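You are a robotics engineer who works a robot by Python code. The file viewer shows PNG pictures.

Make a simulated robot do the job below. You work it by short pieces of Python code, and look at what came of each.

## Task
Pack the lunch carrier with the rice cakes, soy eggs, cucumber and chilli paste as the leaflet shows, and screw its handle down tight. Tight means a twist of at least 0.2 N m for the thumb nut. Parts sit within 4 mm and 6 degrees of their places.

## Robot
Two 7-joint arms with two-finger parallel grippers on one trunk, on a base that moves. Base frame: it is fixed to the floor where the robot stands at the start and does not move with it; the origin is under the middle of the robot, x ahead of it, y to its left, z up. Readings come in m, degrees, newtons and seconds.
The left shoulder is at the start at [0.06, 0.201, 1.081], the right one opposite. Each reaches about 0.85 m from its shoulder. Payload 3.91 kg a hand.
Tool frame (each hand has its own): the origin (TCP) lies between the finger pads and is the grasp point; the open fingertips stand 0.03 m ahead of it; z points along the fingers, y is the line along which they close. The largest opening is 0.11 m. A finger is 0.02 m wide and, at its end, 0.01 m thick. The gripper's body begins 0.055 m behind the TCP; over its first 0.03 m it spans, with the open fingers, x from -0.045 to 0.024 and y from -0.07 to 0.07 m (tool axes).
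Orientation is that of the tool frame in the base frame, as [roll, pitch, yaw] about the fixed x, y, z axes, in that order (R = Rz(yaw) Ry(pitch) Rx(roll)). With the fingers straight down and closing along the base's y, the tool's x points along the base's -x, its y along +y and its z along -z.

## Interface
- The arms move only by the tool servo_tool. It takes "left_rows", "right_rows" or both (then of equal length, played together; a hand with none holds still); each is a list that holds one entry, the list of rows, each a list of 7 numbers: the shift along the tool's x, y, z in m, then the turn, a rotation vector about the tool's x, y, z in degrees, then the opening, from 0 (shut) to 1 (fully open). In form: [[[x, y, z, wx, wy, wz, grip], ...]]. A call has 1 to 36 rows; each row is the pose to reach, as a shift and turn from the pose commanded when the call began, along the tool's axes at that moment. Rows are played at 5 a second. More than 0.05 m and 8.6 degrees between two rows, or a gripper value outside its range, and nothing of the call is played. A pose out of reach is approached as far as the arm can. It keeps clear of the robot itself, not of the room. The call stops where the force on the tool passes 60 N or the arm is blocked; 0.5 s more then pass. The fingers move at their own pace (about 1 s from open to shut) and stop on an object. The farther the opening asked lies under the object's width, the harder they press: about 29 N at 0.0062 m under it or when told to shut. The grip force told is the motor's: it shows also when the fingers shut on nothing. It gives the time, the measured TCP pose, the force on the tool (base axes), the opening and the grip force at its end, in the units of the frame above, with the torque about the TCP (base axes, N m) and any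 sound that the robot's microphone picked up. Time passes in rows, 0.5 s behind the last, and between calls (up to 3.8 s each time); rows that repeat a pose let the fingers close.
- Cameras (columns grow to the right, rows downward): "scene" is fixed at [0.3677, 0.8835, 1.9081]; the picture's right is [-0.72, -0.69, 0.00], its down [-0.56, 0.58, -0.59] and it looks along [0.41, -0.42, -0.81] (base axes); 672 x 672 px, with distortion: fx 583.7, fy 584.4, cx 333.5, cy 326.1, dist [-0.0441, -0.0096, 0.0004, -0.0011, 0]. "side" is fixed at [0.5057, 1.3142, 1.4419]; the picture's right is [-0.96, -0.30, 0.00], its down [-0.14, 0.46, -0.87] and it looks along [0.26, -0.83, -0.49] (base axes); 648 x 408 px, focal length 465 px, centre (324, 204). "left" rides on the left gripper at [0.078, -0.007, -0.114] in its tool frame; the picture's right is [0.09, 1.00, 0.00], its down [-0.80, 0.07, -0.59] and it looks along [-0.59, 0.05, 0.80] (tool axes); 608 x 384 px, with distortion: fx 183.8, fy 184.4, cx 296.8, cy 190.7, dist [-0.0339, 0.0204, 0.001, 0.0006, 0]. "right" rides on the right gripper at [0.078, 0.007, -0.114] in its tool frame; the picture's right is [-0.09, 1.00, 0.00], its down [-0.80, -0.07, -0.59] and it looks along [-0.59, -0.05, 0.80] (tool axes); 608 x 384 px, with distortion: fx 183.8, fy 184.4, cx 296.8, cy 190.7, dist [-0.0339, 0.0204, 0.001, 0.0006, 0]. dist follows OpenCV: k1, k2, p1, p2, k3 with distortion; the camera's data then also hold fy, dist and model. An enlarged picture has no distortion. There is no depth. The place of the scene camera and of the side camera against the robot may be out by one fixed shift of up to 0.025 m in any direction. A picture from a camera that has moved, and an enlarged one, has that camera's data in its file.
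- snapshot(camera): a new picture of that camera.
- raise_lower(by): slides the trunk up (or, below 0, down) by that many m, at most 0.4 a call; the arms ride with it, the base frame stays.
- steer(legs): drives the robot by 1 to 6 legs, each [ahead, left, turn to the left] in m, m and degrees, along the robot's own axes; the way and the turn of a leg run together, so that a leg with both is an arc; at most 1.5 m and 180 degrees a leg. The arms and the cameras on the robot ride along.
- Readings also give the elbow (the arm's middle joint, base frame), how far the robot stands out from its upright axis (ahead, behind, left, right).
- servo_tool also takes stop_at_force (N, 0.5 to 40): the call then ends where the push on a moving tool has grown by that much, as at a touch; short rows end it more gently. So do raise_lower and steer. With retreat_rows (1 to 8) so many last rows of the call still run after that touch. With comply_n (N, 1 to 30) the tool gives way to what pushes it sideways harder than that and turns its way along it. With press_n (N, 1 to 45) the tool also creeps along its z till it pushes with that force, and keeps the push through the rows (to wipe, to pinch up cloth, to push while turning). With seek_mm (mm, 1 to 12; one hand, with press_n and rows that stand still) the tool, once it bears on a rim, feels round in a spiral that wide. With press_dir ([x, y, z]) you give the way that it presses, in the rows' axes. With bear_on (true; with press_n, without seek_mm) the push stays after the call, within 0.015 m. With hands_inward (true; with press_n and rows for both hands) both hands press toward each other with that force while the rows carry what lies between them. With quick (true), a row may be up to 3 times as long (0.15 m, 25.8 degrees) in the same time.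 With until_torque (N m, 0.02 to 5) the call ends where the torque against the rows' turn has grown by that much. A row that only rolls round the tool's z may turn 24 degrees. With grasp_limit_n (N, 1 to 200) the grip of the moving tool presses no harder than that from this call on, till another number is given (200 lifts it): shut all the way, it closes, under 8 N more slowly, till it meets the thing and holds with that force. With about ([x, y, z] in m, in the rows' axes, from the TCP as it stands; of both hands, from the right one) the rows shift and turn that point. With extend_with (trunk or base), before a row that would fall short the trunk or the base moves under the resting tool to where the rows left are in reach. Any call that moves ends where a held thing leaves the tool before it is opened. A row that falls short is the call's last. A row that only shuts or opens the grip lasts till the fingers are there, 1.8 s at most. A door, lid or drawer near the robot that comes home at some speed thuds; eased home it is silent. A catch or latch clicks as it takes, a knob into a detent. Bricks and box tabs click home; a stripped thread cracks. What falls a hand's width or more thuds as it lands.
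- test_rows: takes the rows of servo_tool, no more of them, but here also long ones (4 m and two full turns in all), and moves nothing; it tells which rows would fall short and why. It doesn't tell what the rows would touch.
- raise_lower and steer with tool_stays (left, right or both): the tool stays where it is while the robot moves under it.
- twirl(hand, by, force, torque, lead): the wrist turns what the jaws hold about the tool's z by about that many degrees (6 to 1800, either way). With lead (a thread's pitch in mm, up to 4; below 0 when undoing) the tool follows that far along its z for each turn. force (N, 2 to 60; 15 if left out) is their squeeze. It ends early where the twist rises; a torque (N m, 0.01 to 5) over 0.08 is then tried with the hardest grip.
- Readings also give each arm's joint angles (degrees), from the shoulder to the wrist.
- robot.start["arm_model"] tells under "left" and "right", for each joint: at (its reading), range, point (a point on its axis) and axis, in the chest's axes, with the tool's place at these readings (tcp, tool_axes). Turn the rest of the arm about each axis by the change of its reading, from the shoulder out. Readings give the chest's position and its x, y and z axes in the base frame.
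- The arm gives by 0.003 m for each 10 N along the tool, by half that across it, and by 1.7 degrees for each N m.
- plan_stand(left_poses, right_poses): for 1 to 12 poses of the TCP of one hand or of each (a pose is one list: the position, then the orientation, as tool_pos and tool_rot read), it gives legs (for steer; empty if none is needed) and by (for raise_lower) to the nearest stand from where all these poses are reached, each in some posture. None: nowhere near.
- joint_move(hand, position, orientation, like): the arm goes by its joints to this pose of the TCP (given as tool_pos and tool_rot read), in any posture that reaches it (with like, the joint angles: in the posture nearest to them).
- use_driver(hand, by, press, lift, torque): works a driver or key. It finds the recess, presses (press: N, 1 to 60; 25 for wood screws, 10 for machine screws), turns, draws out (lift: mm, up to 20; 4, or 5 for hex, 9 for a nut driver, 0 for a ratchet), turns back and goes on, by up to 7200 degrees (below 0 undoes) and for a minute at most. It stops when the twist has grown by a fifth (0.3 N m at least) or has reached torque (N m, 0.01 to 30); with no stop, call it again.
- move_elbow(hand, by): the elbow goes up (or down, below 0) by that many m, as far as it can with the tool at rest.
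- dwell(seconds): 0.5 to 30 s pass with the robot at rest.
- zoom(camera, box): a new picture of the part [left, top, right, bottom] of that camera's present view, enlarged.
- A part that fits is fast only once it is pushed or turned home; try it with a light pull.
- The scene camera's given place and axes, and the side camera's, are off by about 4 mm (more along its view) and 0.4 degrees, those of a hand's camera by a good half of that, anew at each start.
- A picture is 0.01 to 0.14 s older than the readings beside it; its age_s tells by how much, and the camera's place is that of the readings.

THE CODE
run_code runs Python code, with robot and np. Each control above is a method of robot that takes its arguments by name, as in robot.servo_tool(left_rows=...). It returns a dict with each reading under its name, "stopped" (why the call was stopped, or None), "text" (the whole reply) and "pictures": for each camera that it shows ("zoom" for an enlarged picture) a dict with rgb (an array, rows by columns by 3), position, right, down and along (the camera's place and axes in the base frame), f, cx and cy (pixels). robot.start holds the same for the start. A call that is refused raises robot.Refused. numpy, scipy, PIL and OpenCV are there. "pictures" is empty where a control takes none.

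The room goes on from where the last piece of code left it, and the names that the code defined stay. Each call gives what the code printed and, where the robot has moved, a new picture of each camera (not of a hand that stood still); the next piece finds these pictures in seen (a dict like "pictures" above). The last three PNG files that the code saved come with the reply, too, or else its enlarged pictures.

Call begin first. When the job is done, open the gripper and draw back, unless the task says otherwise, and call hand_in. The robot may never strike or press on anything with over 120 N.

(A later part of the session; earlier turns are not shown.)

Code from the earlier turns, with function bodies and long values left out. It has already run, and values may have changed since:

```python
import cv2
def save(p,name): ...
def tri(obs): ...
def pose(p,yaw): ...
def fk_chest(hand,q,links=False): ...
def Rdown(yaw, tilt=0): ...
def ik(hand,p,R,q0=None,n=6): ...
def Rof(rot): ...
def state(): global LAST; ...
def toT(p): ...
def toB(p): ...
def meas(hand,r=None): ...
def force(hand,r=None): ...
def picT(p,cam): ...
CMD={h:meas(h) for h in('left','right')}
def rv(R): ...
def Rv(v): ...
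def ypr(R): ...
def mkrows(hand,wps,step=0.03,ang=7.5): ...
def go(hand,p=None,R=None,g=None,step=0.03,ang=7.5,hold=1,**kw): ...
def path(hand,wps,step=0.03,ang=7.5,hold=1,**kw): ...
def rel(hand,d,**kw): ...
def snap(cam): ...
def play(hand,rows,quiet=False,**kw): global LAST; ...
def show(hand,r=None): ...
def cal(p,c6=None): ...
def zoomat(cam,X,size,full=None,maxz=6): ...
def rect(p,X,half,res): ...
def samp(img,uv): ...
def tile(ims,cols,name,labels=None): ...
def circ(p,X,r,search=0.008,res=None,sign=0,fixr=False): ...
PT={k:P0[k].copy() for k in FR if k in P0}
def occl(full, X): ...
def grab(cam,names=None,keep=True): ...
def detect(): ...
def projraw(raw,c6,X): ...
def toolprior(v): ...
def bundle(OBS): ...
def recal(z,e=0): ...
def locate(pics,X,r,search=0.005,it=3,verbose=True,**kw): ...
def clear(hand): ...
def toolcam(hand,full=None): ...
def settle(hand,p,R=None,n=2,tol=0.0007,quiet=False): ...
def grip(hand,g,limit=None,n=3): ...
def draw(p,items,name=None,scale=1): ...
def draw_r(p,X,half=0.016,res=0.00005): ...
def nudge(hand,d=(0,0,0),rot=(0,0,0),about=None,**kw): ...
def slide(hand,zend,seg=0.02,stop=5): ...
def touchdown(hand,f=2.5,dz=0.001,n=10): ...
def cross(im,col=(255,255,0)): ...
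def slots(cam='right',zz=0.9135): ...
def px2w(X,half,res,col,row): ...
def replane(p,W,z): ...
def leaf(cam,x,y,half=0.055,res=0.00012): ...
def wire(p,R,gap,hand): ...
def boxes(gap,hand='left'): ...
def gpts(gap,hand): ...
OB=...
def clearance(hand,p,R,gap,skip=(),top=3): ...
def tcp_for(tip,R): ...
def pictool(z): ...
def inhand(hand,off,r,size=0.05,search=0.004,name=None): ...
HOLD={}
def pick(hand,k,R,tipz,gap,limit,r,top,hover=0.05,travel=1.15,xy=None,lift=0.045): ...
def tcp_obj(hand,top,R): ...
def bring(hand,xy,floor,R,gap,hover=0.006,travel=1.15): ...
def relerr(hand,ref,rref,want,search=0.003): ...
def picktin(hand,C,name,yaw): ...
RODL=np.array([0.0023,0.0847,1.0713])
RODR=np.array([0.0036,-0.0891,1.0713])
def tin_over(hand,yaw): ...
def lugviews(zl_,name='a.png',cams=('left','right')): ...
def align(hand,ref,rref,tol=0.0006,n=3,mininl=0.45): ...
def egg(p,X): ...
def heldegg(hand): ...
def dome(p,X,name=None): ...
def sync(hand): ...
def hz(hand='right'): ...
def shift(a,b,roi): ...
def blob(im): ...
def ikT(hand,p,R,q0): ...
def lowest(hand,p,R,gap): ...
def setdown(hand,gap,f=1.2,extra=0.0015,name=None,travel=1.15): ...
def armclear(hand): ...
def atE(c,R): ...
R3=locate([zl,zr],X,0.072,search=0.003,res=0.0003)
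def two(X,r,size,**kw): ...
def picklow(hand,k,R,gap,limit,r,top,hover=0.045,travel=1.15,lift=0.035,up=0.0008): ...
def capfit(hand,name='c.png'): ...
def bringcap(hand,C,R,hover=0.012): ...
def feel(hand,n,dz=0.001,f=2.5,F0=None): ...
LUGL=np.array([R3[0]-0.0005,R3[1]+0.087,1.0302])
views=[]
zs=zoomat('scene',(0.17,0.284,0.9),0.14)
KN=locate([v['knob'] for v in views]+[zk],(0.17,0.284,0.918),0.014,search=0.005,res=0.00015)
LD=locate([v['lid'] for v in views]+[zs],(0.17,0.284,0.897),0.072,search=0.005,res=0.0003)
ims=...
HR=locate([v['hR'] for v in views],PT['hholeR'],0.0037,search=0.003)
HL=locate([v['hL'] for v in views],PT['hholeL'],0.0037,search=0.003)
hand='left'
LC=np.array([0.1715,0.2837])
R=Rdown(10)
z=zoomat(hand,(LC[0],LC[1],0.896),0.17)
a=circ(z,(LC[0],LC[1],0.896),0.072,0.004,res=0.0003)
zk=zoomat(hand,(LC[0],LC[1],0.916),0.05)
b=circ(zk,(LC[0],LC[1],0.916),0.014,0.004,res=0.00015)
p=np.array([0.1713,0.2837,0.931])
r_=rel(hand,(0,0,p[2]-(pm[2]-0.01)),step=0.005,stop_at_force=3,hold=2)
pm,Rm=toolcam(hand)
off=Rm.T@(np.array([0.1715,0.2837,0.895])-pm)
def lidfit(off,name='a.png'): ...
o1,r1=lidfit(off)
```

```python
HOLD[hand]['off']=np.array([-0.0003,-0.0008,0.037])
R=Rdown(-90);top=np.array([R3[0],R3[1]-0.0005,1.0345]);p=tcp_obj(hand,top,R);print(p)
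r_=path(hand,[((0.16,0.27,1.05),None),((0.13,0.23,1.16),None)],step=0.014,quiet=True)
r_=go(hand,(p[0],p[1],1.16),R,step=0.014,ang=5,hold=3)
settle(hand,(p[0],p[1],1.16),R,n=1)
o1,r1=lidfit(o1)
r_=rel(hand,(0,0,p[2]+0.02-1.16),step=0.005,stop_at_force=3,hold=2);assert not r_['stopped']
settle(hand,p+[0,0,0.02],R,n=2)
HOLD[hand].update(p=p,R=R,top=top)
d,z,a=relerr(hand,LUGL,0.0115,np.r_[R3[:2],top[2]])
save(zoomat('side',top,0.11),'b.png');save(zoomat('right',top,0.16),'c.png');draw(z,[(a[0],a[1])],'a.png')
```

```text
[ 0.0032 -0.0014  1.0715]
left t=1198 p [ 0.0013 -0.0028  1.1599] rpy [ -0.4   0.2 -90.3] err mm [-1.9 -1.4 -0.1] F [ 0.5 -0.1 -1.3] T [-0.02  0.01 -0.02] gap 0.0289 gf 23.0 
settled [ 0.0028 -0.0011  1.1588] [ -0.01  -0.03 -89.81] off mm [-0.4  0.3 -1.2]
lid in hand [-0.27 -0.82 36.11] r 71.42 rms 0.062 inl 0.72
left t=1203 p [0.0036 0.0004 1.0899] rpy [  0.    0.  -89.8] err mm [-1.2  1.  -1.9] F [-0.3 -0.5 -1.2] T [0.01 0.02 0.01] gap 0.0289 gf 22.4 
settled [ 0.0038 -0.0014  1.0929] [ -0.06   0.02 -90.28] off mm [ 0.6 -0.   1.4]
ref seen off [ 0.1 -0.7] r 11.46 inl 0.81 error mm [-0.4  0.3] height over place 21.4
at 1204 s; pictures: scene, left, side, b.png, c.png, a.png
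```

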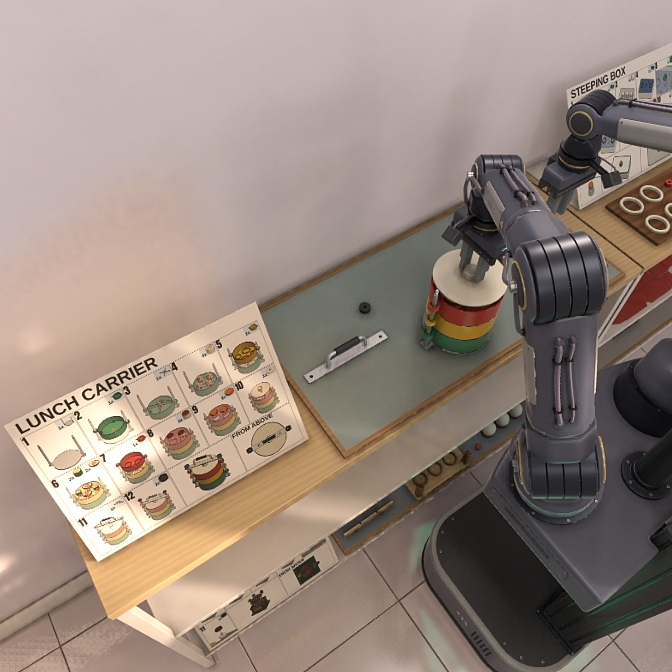

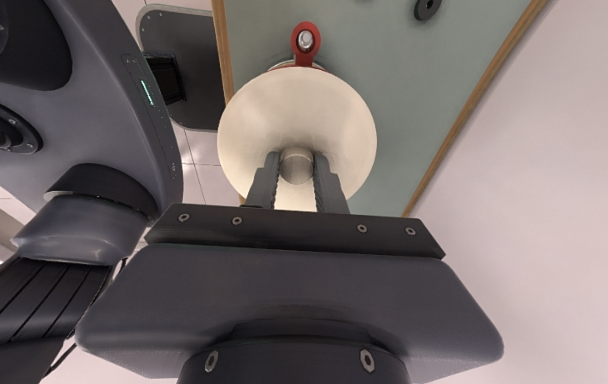

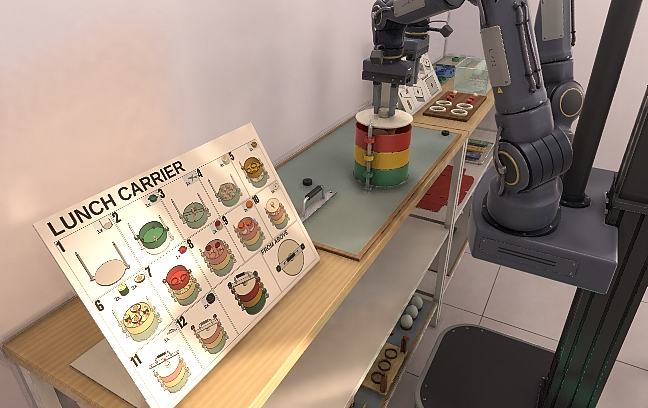

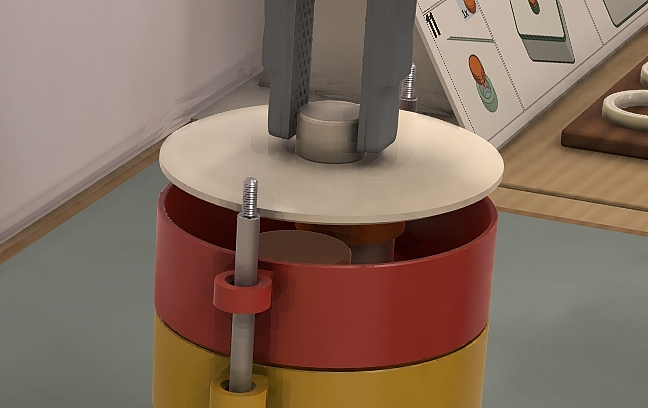

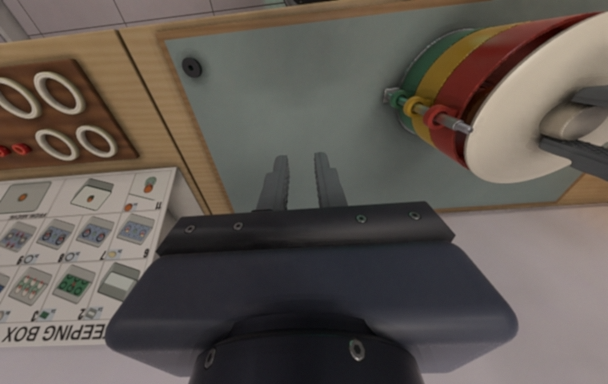

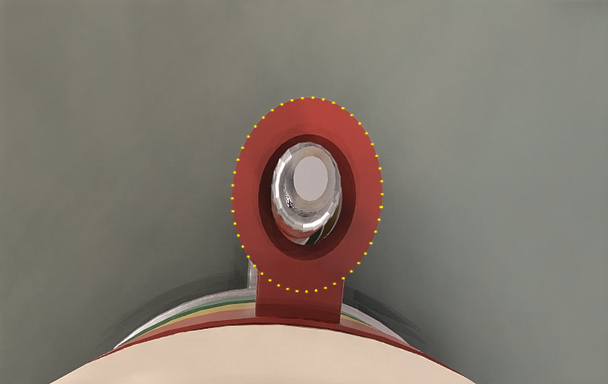

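```python
HOLD[hand]['off']=np.array([-0.0006,-0.0008,0.037])
r_=rel(hand,(0.0003,0,-0.012),step=0.003,stop_at_force=2.5,hold=3);assert not r_['stopped']
d,z,a=relerr(hand,LUGL,0.0115,np.r_[R3[:2],top[2]])
if np.abs(d).max()>0.0006:
    rel(hand,(-0.8*d[0],-0.8*d[1],-0.001),hold=3,quiet=True)
    d,z,a=relerr(hand,LUGL,0.0115,np.r_[R3[:2],top[2]])
F0=feel(hand,14,f=3)
d,z,a=relerr(hand,LUGL,0.0115,np.r_[R3[:2],top[2]]);show(hand)
save(zoomat('side',top,0.11),'b.png');save(zoomat('right',(0.003,-0.05,1.033),0.08),'c.png')
```

```text
left t=1206 p [ 0.0031 -0.0026  1.0794] rpy [ -0.1   0.1 -90.3] err mm [-2.  -1.3 -1. ] F [-0.4  0.1 -1.7] T [-0.02  0.02  0.01] gap 0.0289 gf 22.8 
ref seen off [ 0.2 -1.3] r 11.37 inl 0.81 error mm [-0.4 -0.1] height over place 7.3
  top z 1.0422 F [-0.4 -0.5  0.3]  []
  top z 1.0413 F [-1.   0.2 -0.1]  []
  top z 1.0391 F [-0.2  0.1  0.2]  []
  top z 1.0389 F [-0.2  0.5 -0.4]  []
  top z 1.0372 F [-0.2  0.   1. ]  []
  top z 1.0366 F [-0.9 -0.1  1.7]  []
  top z 1.0366 F [-0.7 -1.4  3.8]  []
ref seen off [ 0.5 -1.2] r 11.44 inl 0.81 error mm [-0.4  0.1] height over place 2.5
left t=1214 p [ 0.0037 -0.0022  1.0731] rpy [  0.    0.1 -90.3] err mm [-1.3 -0.9 -0.3] F [-0.3 -1.7  2.1] T [ 0.04 -0.03  0.  ] gap 0.0289 gf 23.1
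at 1214 s; pictures: scene, left, side, b.png, c.png
```

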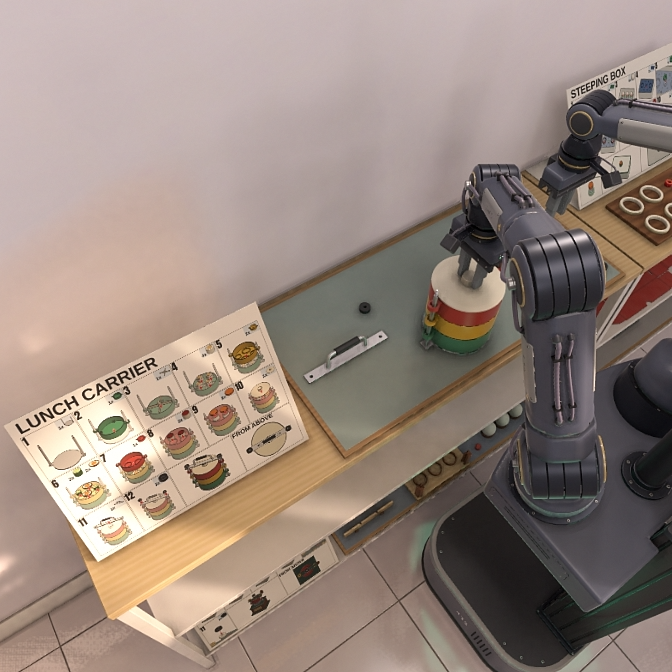

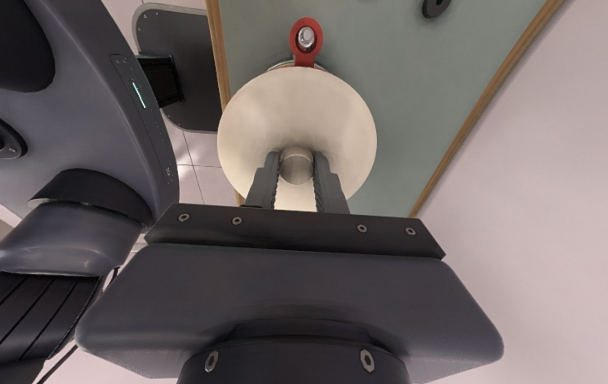

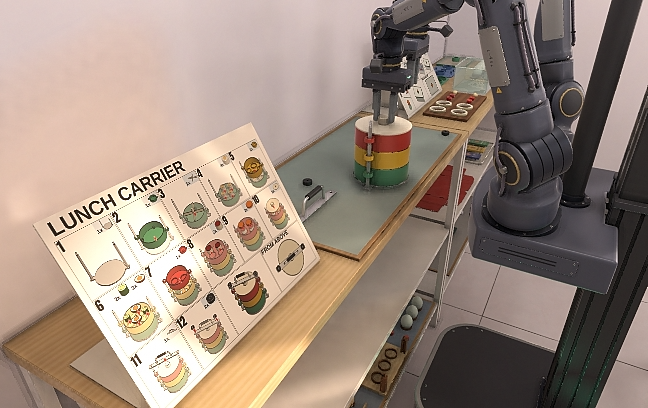

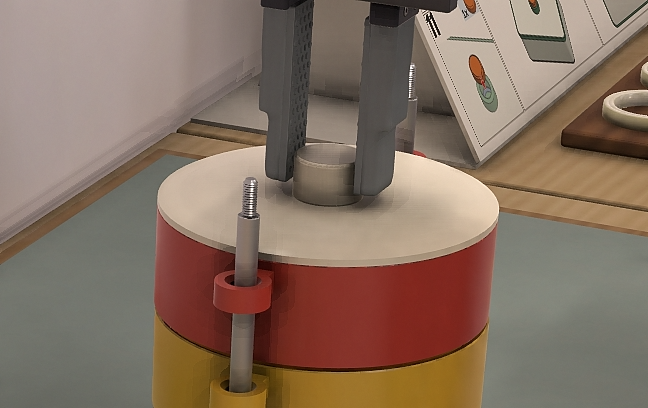

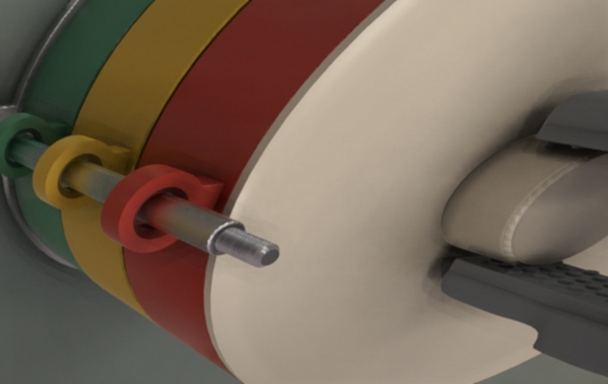

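```python
grip(hand,0.046/0.11,n=4)
r_=rel(hand,(0,0,0.04),step=0.005,stop_at_force=3,hold=2);assert not r_['stopped']
r_=rel(hand,(0,0,1.17-CMD[hand][0][2]),step=0.012,quiet=True);sync('left')
r_=go('left',(0.02,0.13,1.17),Rdown(0),step=0.025,hold=1);
r_=go('right',(0.02,-0.12,1.17),Rdown(0),step=0.025,hold=2)
sync('left');sync('right')
pl=cal(snap('left'));pr=cal(snap('right'))
LID=two([R3[0],R3[1],1.0362],0.072,0.17,search=0.003,res=0.0003)
KNB=two([R3[0],R3[1],1.057],0.014,0.05,search=0.003,res=0.00015)
TL=two([RODL[0],RODL[1],1.0713],0.002,0.02,search=0.003,res=0.00005);TR=two([RODR[0],RODR[1],1.0713],0.002,0.02,search=0.003,res=0.00005)
print('lid from the studs middle',np.round((LID-(TL+TR)/2)*1e3,1),np.linalg.norm(TL-TR))
z=zoomat('side',(0.003,0,1.04),0.11);draw(z,[(LID,0.072),(KNB,0.014)],'b.png')
tile([zoomat('left',(0.003,0,1.04),0.2,pl)['rgb'],zoomat('right',(0.003,0,1.04),0.2,pr)['rgb']],1,'a.png')
save(zoomat('scene',(0.003,0,1.0),0.2),'c.png')
```

```text
left t=1216 p [ 0.0029 -0.0027  1.0735] rpy [ -0.1   0.1 -90.3] err mm [-2.2 -1.3  0.1] F [0.1 0.1 0.3] T [ 0.01 -0.03 -0.01] gap 0.0461 gf 0.0 
left t=1218 p [ 0.0036 -0.0022  1.1112] rpy [ -0.1   0.  -90.4] err mm [-1.4 -0.9 -2.2] F [ 0.  -0.5  0.3] T [-0.03 -0.01 -0.01] gap 0.0461 gf 0.0 
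left t=1222 p [0.0216 0.1311 1.1692] rpy [-0.1 -0.1 -0. ] err mm [ 1.6  1.1 -0.8] F [-0.4  0.2  0.1] T [-0.01  0.01  0.01] gap 0.0461 gf 0.0 
right t=1224 p [ 0.0178 -0.1203  1.1686] rpy [0.1 0.2 0.1] err mm [-2.2 -0.3 -1.4] F [0.3 0.2 0.1] T [ 0.02 -0.01 -0.01] gap 0.0223 gf 0.0 
[ 0.0042 -0.0022  1.0351] miss mm [1.3 1.3] r [72.53 72.08] inl [1.   0.99]
[ 0.0033 -0.0025  1.0557] miss mm [1.47 1.47] r [14.07 14.21] inl [0.69 0.63]
[0.003  0.0853 1.0735] miss mm [0.49 0.49] r [2. 2.] inl [1.   0.54]
[ 0.0029 -0.0891  1.0682] miss mm [0.31 0.31] r [1.86 2.01] inl [0.3 0.9]
lid from the studs middle [  1.3  -0.3 -35.8] 0.17444860474892712
at 1224 s; pictures: scene, right, left, side, b.png, a.png, c.png
```

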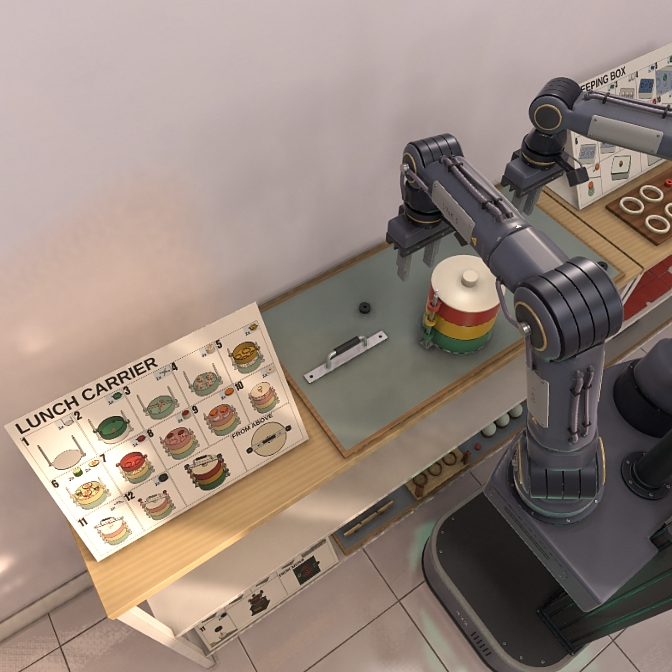

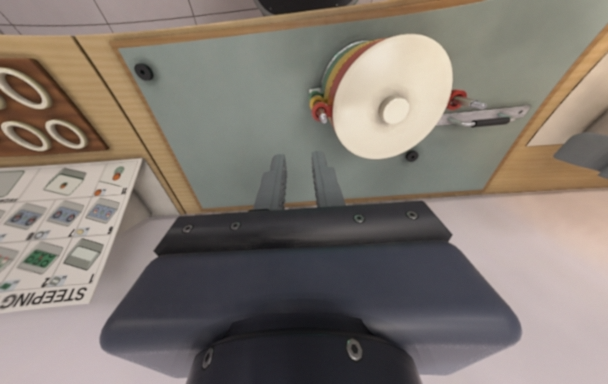

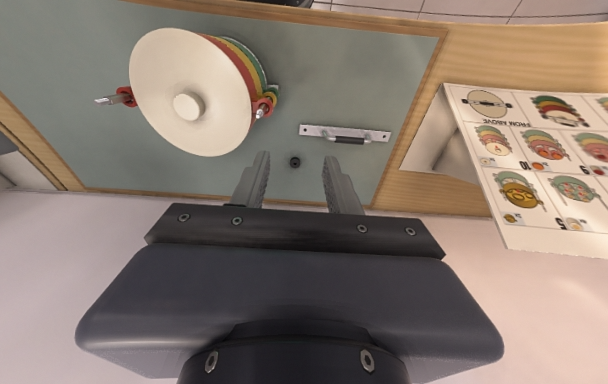

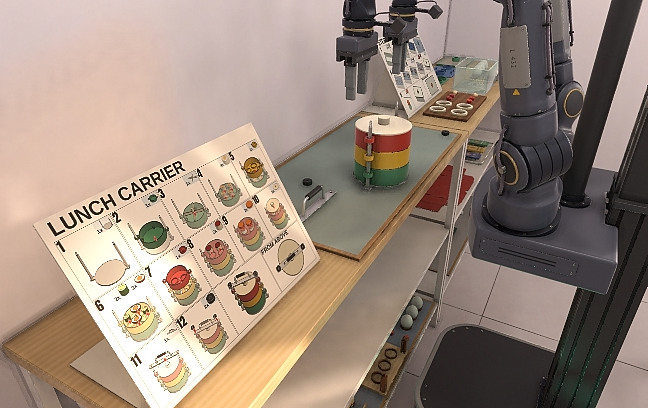

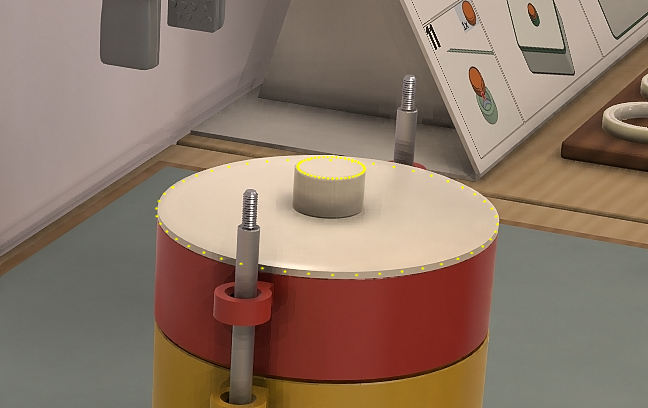

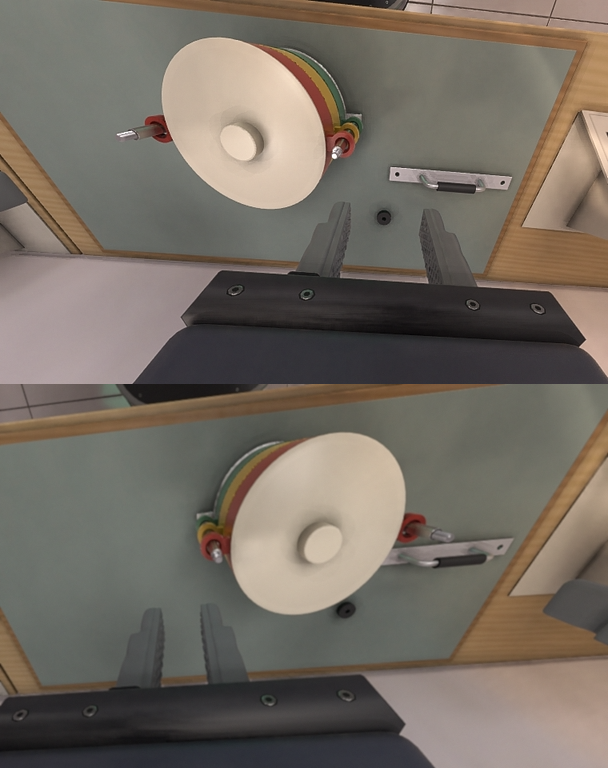

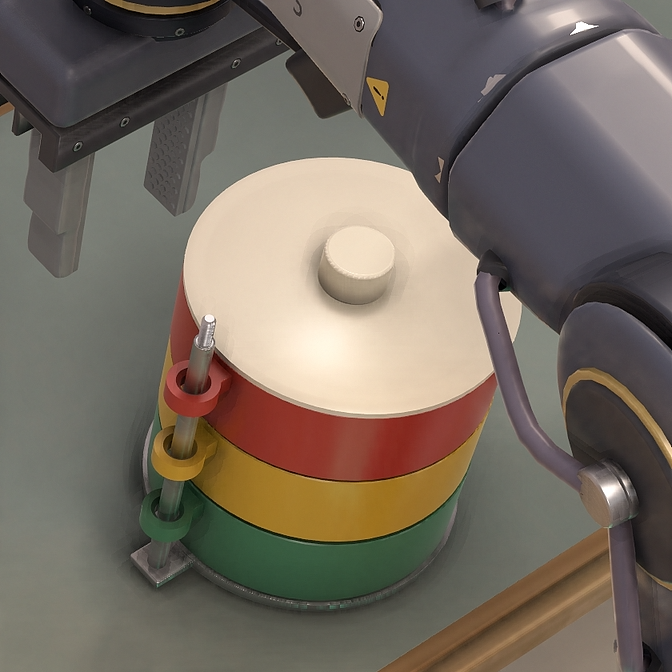

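```python
OB['stack']=(R3[0],R3[1],0,0.072,1.037);OB['knob']=(R3[0],R3[1],0,0.015,1.058)
for k in('cupL','cupR'): OB.pop(k,None)
hand='left'
r_=go('right',(0.02,-0.25,1.15),Rdown(0),step=0.025,hold=1,quiet=True)
HC=np.array([0.0720,0.2376]);R=Rdown(-89.8);p=np.array([HC[0],HC[1],0.942])
print(clearance(hand,p,R,0.04,skip=tuple(k for k in OB if k.startswith('grip'))))
r_=path(hand,[((0.05,0.21,1.17),None,0.04/0.11),((p[0],p[1],1.15),R)],step=0.025,quiet=True)
r_=go(hand,p+[0,0,0.05],R,step=0.018,hold=3,quiet=True)
settle(hand,p+[0,0,0.05],R,n=2)
full=cal(snap(hand))
z=zoomat(hand,PT['hholeL'],0.03,full);a=circ(z,PT['hholeL'],0.0037,0.003);print(a,PT['hholeL'])
z2=zoomat(hand,(HC[0],HC[1]+0.03,0.92),0.13,full)
g=np.array([[HC[0]+s*0.0075,HC[1]+t,0.9275] for s,t in((-1,-.035),(-1,.035),(1,.035),(1,-.035),(-1,-.035))])
tile([draw(z,[(a[0],a[1])]),draw(z2,[(g,0)])],1,'a.png');save(zoomat('side',(HC[0],HC[1],0.93),0.12),'b.png');print(clear('left'))
```

```text
[(53.4, 'leaflet', 'cam'), (64.8, 'bar', 'tip-'), (91.9, 'nut1', 'tip+')]
settled [0.0719 0.2367 0.9916] [  0.29   0.16 -89.75] off mm [-0.1 -0.9 -0.4]
(array([0.0714, 0.3247, 0.8933]), np.float64(0.003551795687100834), np.float64(4.952763343565945e-05), np.float64(0.8444444444444444)) [0.0715 0.3247 0.8933]
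(array([-0.1963,  0.2293,  1.3634]), array([0.0676, 0.2361, 1.1969]), array([0.0689, 0.2369, 0.9919]))
at 1234 s; pictures: scene, right, left, side, a.png, b.png
```

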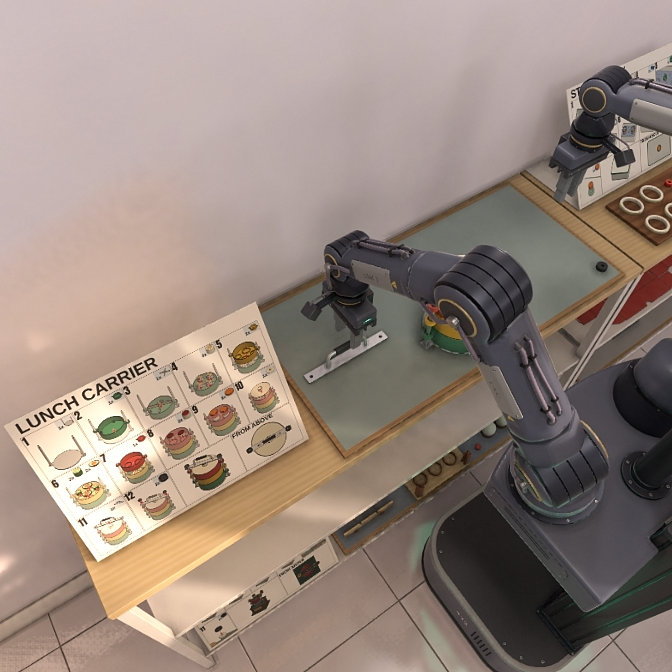

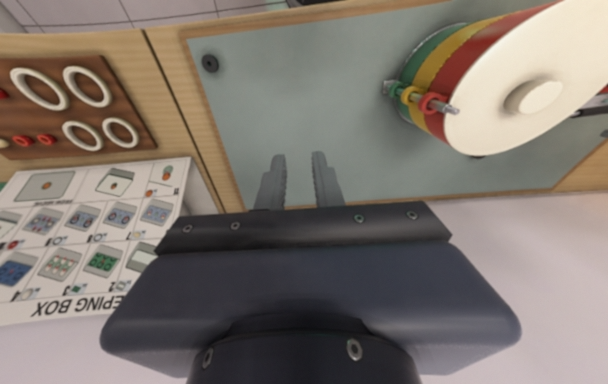

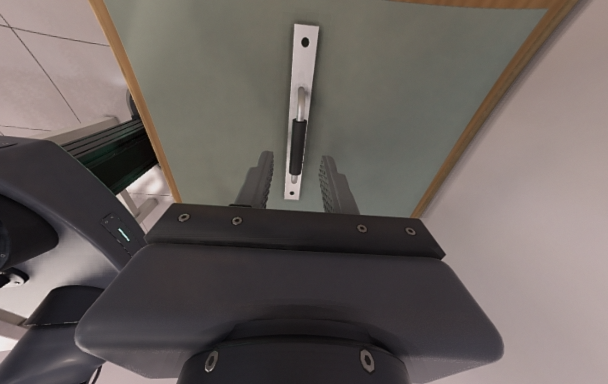

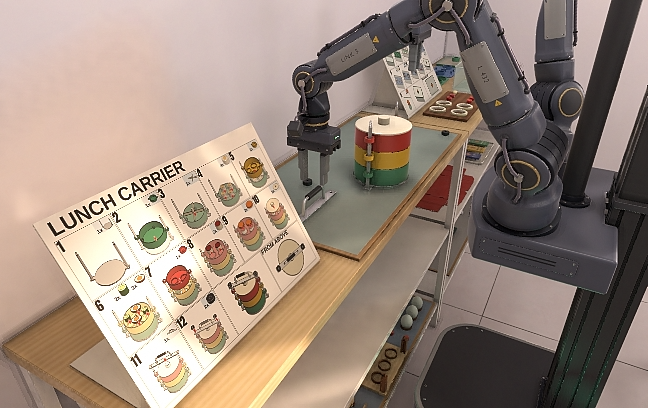

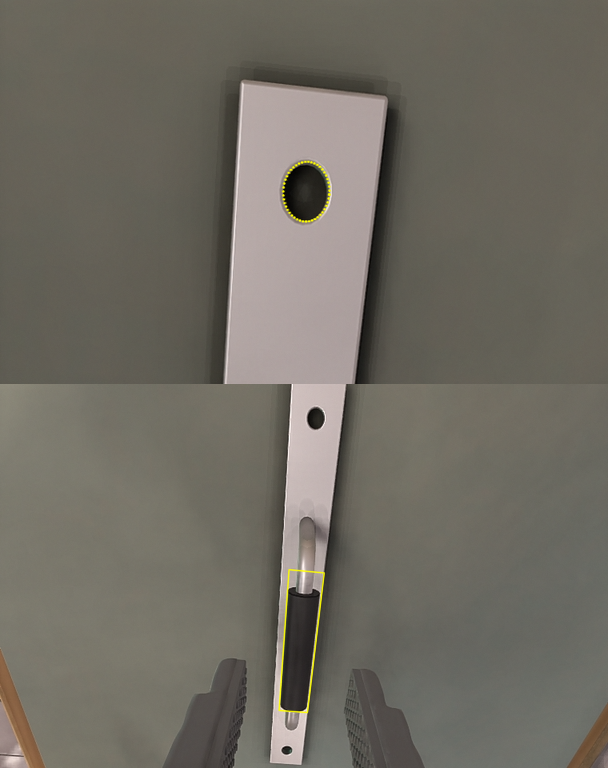

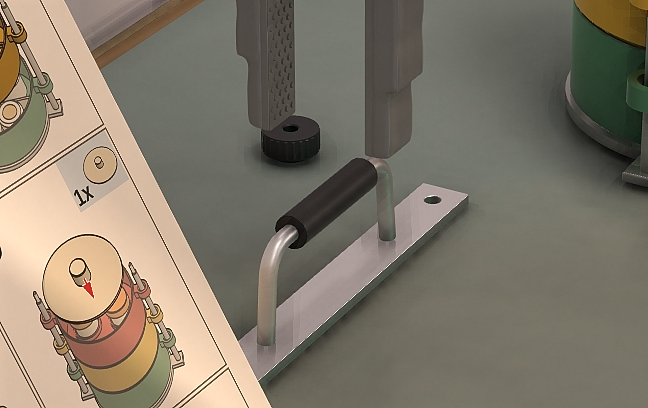

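```python
p=np.array([0.0726,0.2377,0.942]);pm,_=toolcam(hand)
r_=rel(hand,(p[0]-pm[0],p[1]-pm[1],-0.008),step=0.004,hold=1,quiet=True)
r_=rel(hand,(0,0,p[2]-(pm[2]-0.008)),step=0.005,stop_at_force=3,hold=2);assert not r_['stopped']
settle(hand,p,R,n=1)
grip(hand,0.0,limit=200,n=6)
pm,Rm=toolcam(hand);offL=Rm.T@(PT['hholeL']-pm)
oL0=inhand(hand,offL,0.0036,size=0.03,search=0.003)
rel(hand,(0,0,0.03),step=0.005,hold=4)
oL=inhand(hand,oL0,0.0036,size=0.03,search=0.003,name='a.png')
save(zoomat('side',(HC[0],HC[1],0.95),0.12),'b.png');save(zoomat('scene',(HC[0],HC[1],0.94),0.17),'c.png')
```

```text
left t=1237 p [0.0715 0.2392 0.9403] rpy [  0.2   0.2 -89.7] err mm [-2.1  0.9  0. ] F [-0.1  0.7 -0.1] T [-0.05  0.03 -0.02] gap 0.0402 gf 0.0 
settled [0.0731 0.2376 0.9424] [  0.28   0.15 -89.69] off mm [ 0.5 -0.1  0.4]
left t=1240 p [0.0731 0.2378 0.9426] rpy [ -0.1  -0.1 -89.7] err mm [-1.3  0.3  1.4] F [0.2 0.6 0.4] T [ 0.04  0.03 -0.02] gap 0.0131 gf 28.9 
in hand mm [87.6 -0.7 49.1] expected [87.2 -1.  49.1] r 3.59 inl 0.81
left t=1242 p [0.0734 0.2371 0.9721] rpy [ -0.1  -0.1 -89.7] err mm [-1.1 -0.4  0.9] F [ 0.1  0.  -1.5] T [ 0.02 -0.02  0.02] gap 0.0131 gf 29.2 
in hand mm [87.7 -0.7 49.1] expected [87.6 -0.7 49.1] r 3.65 inl 0.82
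at 1242 s; pictures: scene, left, side, a.png, b.png, c.png
```

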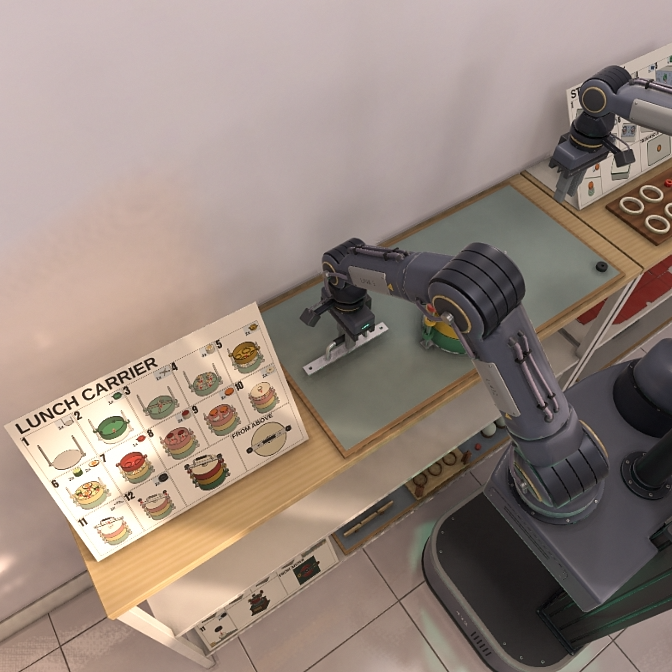

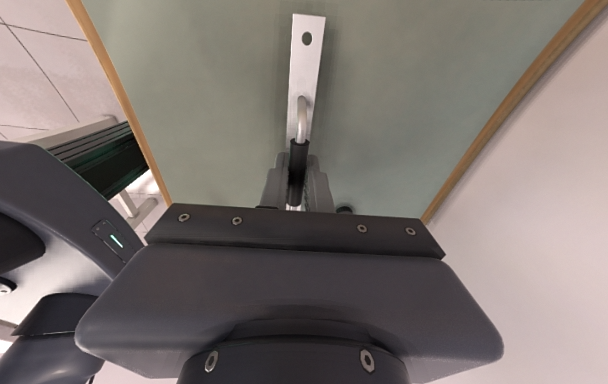

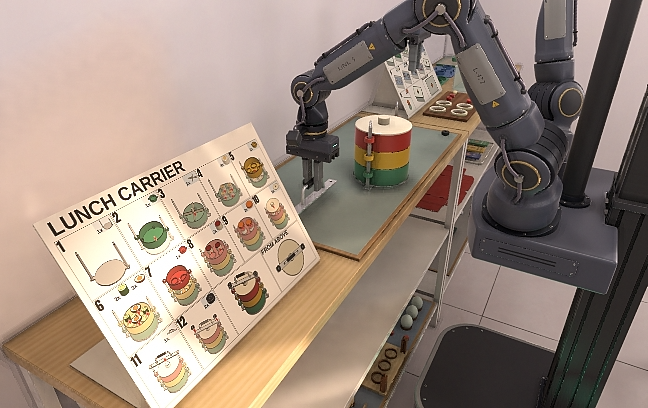

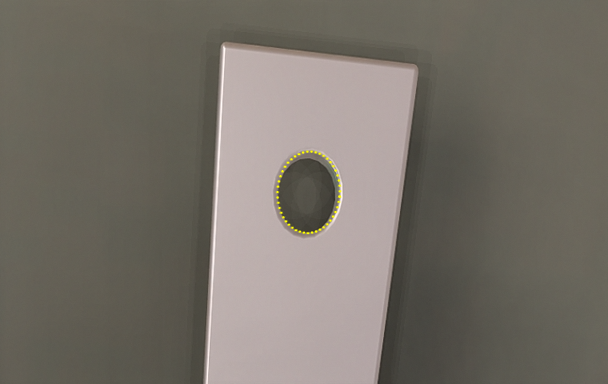

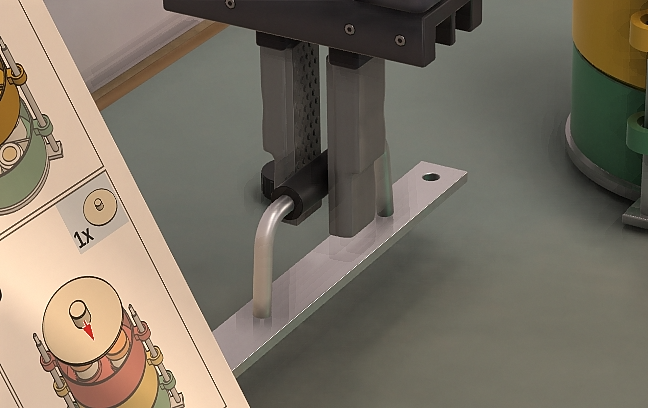

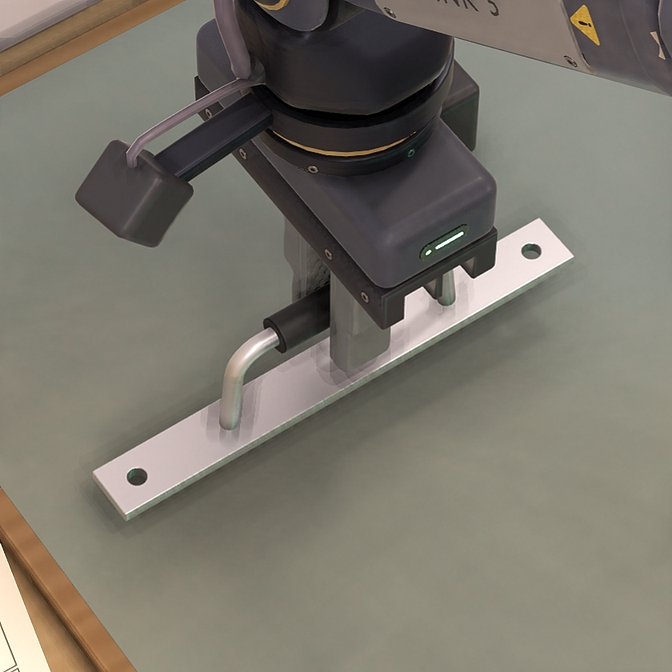

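```python
HOLD[hand]=dict(k='handle',off=oL,r=0.0036)
for k in [k for k in OB if k.startswith('grip') or k=='bar']: OB.pop(k)
R=Rdown(-89.6);p=np.array([RODL[0],RODL[1],1.0713+0.004])-R@oL;print(p)
r_=path(hand,[((0.0726,0.2377,1.165),None)],step=0.012,quiet=True)
r_=go(hand,(p[0],p[1],1.165),R,step=0.012,hold=3)
settle(hand,(p[0],p[1],1.165),R,n=1)
oL=inhand(hand,oL,0.0036,size=0.03,search=0.003)
r_=path('right',[((0.07,-0.22,1.16),Rdown(0)),((0.075,-0.16,1.135),Rdown(0))],step=0.015,hold=2)
r_=rel(hand,(0,0,p[2]+0.008-1.165),step=0.005,stop_at_force=3,hold=2);assert not r_['stopped']
settle(hand,p+[0,0,0.007],R,n=2)
def holeviews(name='a.png'):
    full=cal(snap('left'));p2,R2=pictool(full);pm,Rm=toolcam('left',full);zb=(pm+Rm@oL)[2];out=[];ims=[]
    for cam,Rd in(('left',RODL),('right',RODR)):
        z=zoomat(cam,[Rd[0],Rd[1],zb],0.03,full if cam=='left' else None)
        a=circ(z,[Rd[0],Rd[1],zb],0.0037,0.003,res=0.00006)
        im=rect(z,a[0],0.014,0.00005);m=im.shape[0]//2
        par=((a[0]-z['position'])[:2]/(z['position'][2]-zb));s=par*(1.0713-zb)  # where a centred tip would show
        im=np.ascontiguousarray(im);cv2.circle(im,(m*16,m*16),int(a[1]/0.00005*16),(255,255,0),1,cv2.LINE_AA,4)
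        cv2.circle(im,(int((m-s[1]/0.00005)*16),int((m-s[0]/0.00005)*16)),40*16,(0,255,0),1,cv2.LINE_AA,4)
        print(cam,'hole',a[0],np.round(a[1:],4),'par',np.round(par,2));ims.append(im);out.append((z,a[0]))
    tile(ims,2,name);print('bar top over tips mm',round((zb-1.0713)*1e3,1));return out
HV=holeviews();save(zoomat('side',(0.003,0,1.07),0.08),'b.png');print(clear('left'),clear('right'))
```

```text
[ 0.0036 -0.003   1.1244]
left t=1251 p [ 0.0018 -0.0035  1.1648] rpy [ -0.1  -0.1 -89.7] err mm [-1.8 -0.6 -0.2] F [-0.   0.5 -0.7] T [ 0.01  0.   -0.02] gap 0.0131 gf 29.0 
settled [ 0.0037 -0.0019  1.1657] [ -0.05  -0.04 -89.35] off mm [0.1 1.  0.7]
in hand mm [87.7 -0.7 49.1] expected [87.7 -0.7 49.1] r 3.67 inl 0.72
right t=1254 p [ 0.0743 -0.1603  1.1353] rpy [-0.1 -0.3 -0.4] err mm [-0.7 -0.3  0.3] F [ 0.4 -0.5  0.8] T [-0.05 -0.02 -0.02] gap 0.0223 gf 0.1 
left t=1256 p [ 0.0032 -0.0025  1.1323] rpy [ -0.1  -0.1 -89.3] err mm [-1.5 -0.3  0.1] F [-0.4  0.3 -1.3] T [0.02 0.   0.  ] gap 0.0131 gf 28.8 
settled [ 0.0054 -0.0027  1.132 ] [ -0.08  -0.05 -89.9 ] off mm [1.8 0.3 0.6]
left hole [0.0042 0.0852 1.0829] [0.0037 0.     0.6111] par [0.03 0.06]
right hole [ 0.0048 -0.0885  1.0829] [0.0038 0.     0.7556] par [0.04 0.39]
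bar top over tips mm 11.6
(array([-0.248 ,  0.1691,  1.3987]), array([ 0.0048, -0.003 ,  1.3364]), array([ 0.0045, -0.0026,  1.1314])) (array([-0.2257, -0.2324,  1.3898]), array([ 0.0738, -0.1608,  1.34  ]), array([ 0.075 , -0.1611,  1.135 ]))
at 1257 s; pictures: scene, right, left, side, a.png, b.png
```

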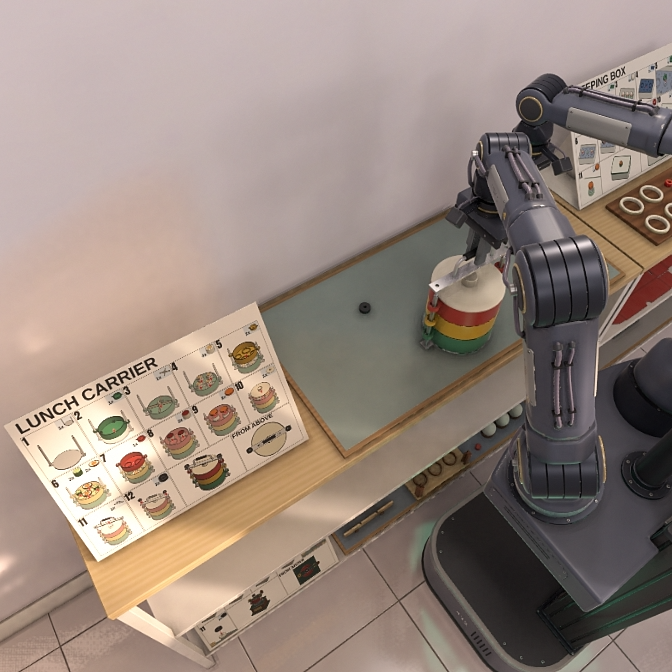

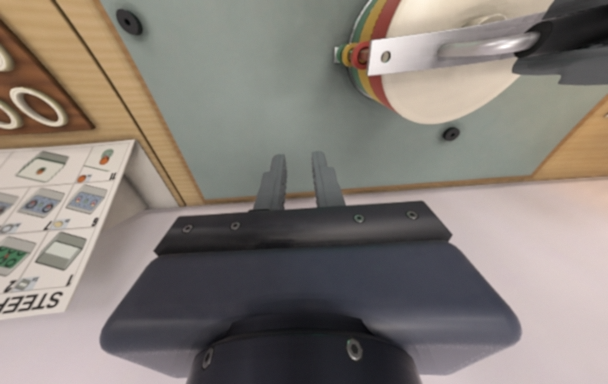

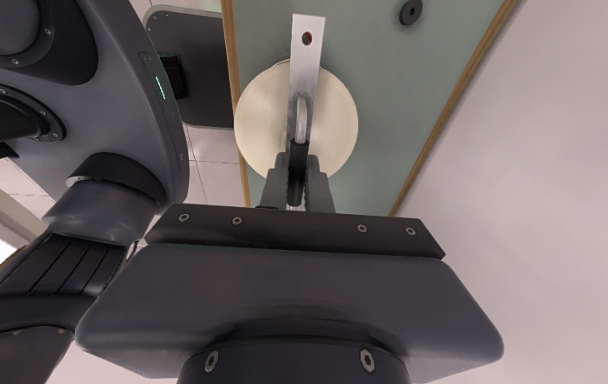

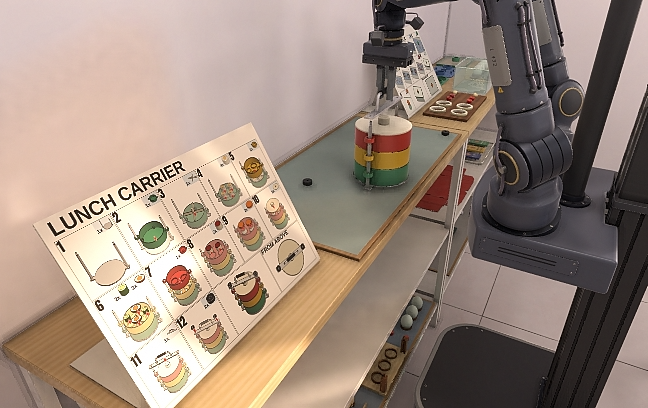

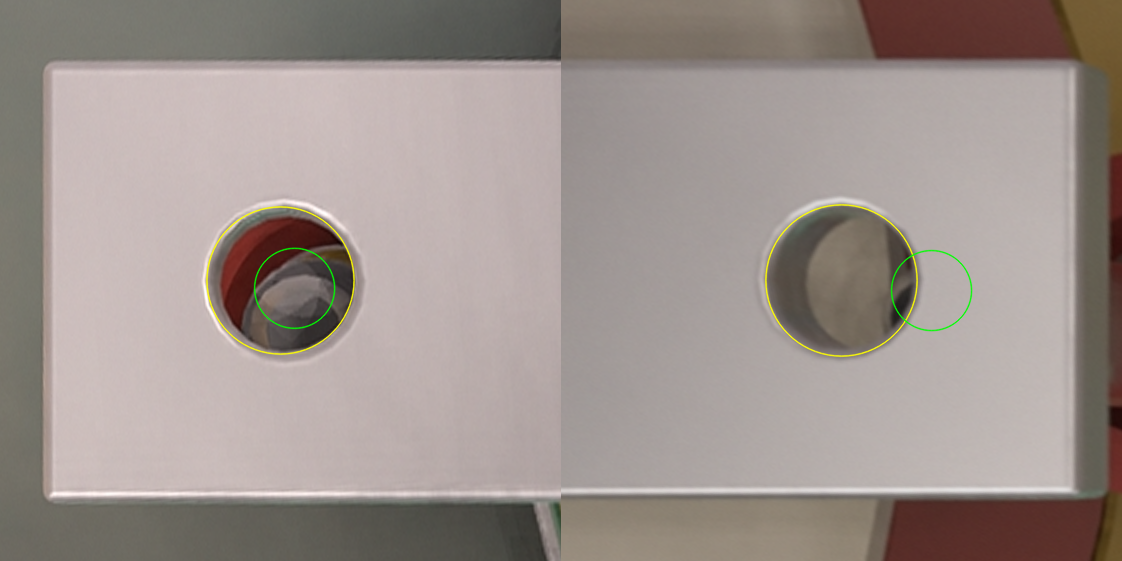

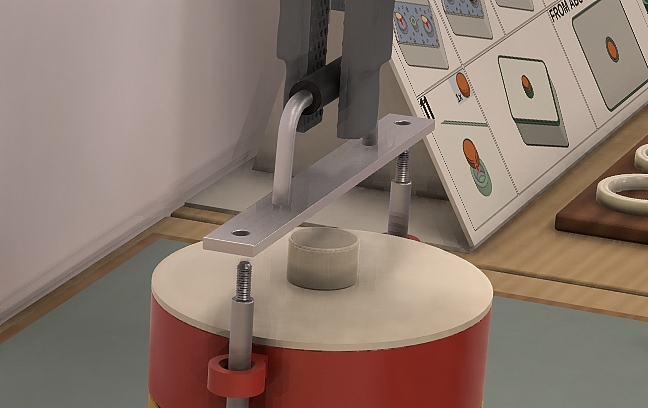

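```python
r_=rel(hand,(-0.0017,-0.0004,-0.005),step=0.0025,stop_at_force=2.5,hold=3)
HV=holeviews()
tile([zoomat('side',(RODL[0],RODL[1],1.07),0.02,maxz=14)['rgb'],zoomat('side',(RODR[0],RODR[1],1.07),0.02,maxz=14)['rgb']],2,'b.png')
```

```text
left t=1259 p [ 0.002  -0.0034  1.1273] rpy [ -0.1   0.  -89.9] err mm [-1.6 -0.8  0.5] F [-0.8 -0.1 -0.5] T [0.03 0.01 0.02] gap 0.0131 gf 28.5 
left hole [0.0024 0.0844 1.0786] [0.0037 0.     0.6   ] par [0.03 0.06]
right hole [ 0.0025 -0.0896  1.0786] [0.0038 0.     0.7   ] par [0.03 0.37]
bar top over tips mm 7.3
at 1259 s; pictures: scene, left, side, a.png, b.png
```

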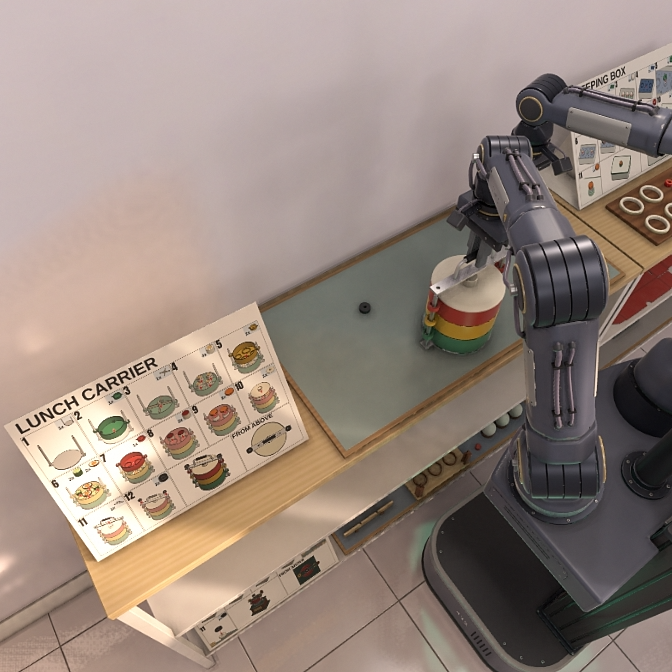

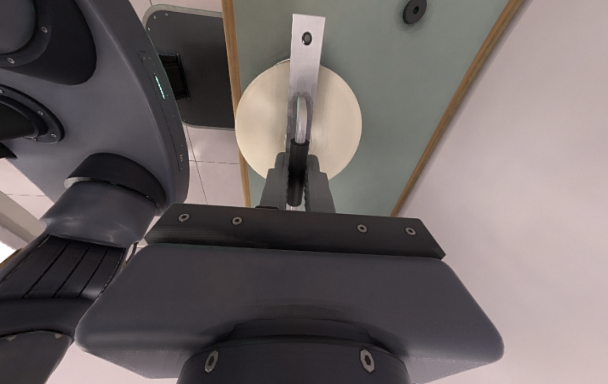

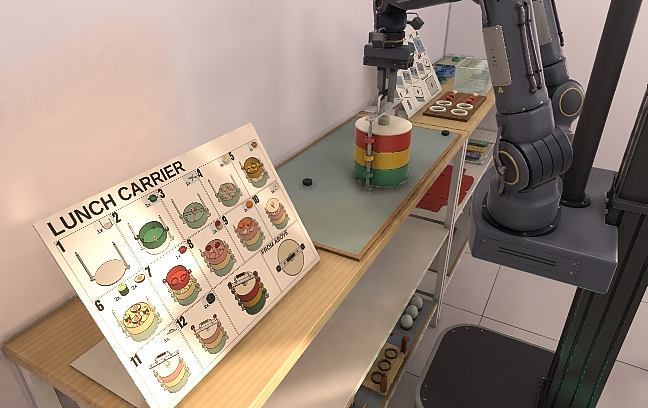

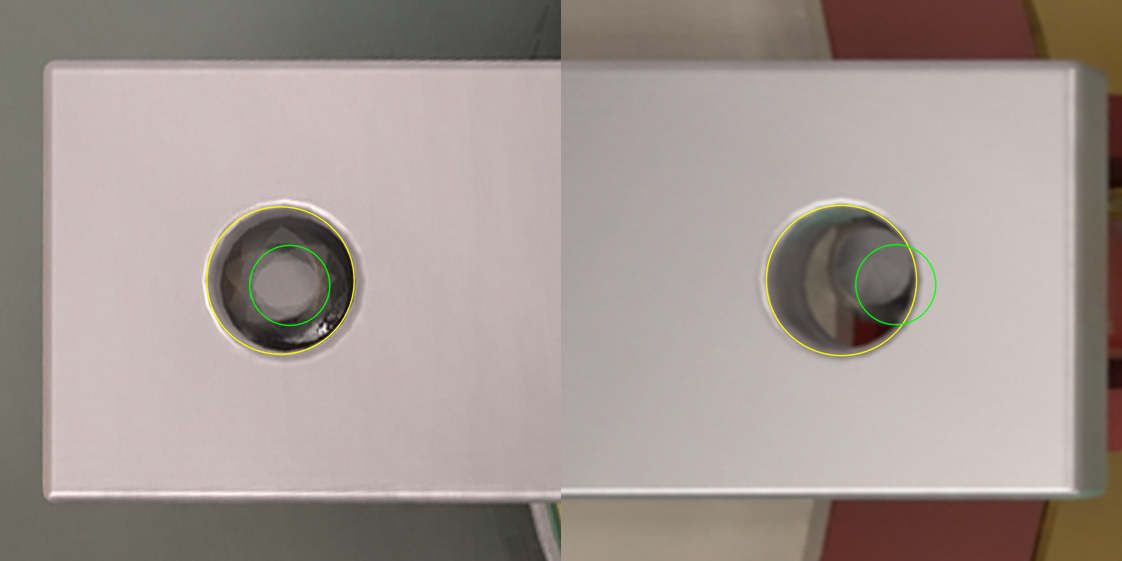

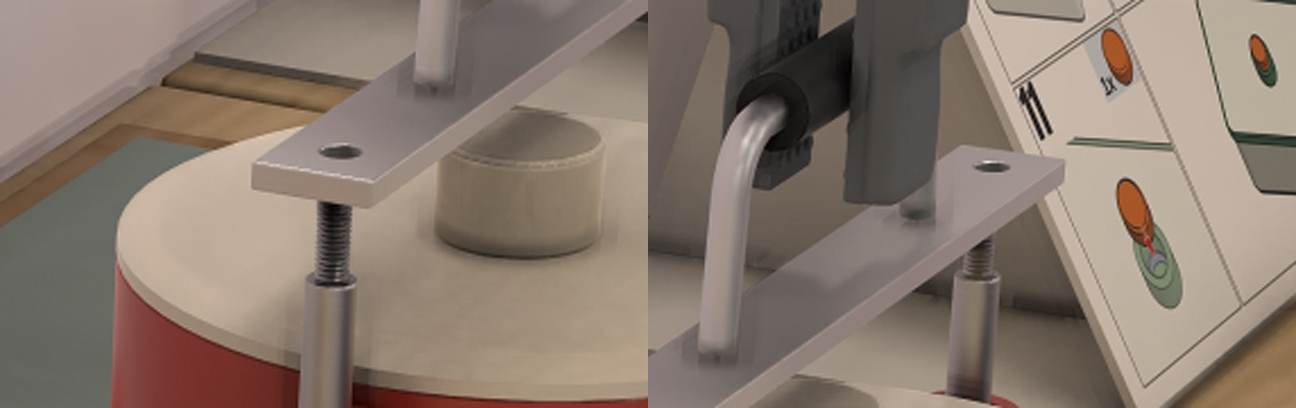

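```python
nudge(hand,(0,0.0004,-0.0018),rot=(0,0,0.3),about=(RODL[0],RODL[1],1.075),hold=4,stop_at_force=2.5)
HV=holeviews()
```

```text
left t=1260 p [ 0.0029 -0.0026  1.1264] rpy [  0.1   0.5 -89.4] err mm [-1.2 -0.4  1.4] F [-0.2 -0.9 -0.4] T [-0.02 -0.    0.  ] gap 0.0131 gf 28.5 
left hole [0.0013 0.0848 1.0779] [0.0037 0.     0.6222] par [0.04 0.07]
right hole [ 0.0035 -0.0891  1.0779] [0.0038 0.     0.8222] par [0.04 0.37]
bar top over tips mm 6.6
at 1260 s; pictures: scene, side, a.png
```

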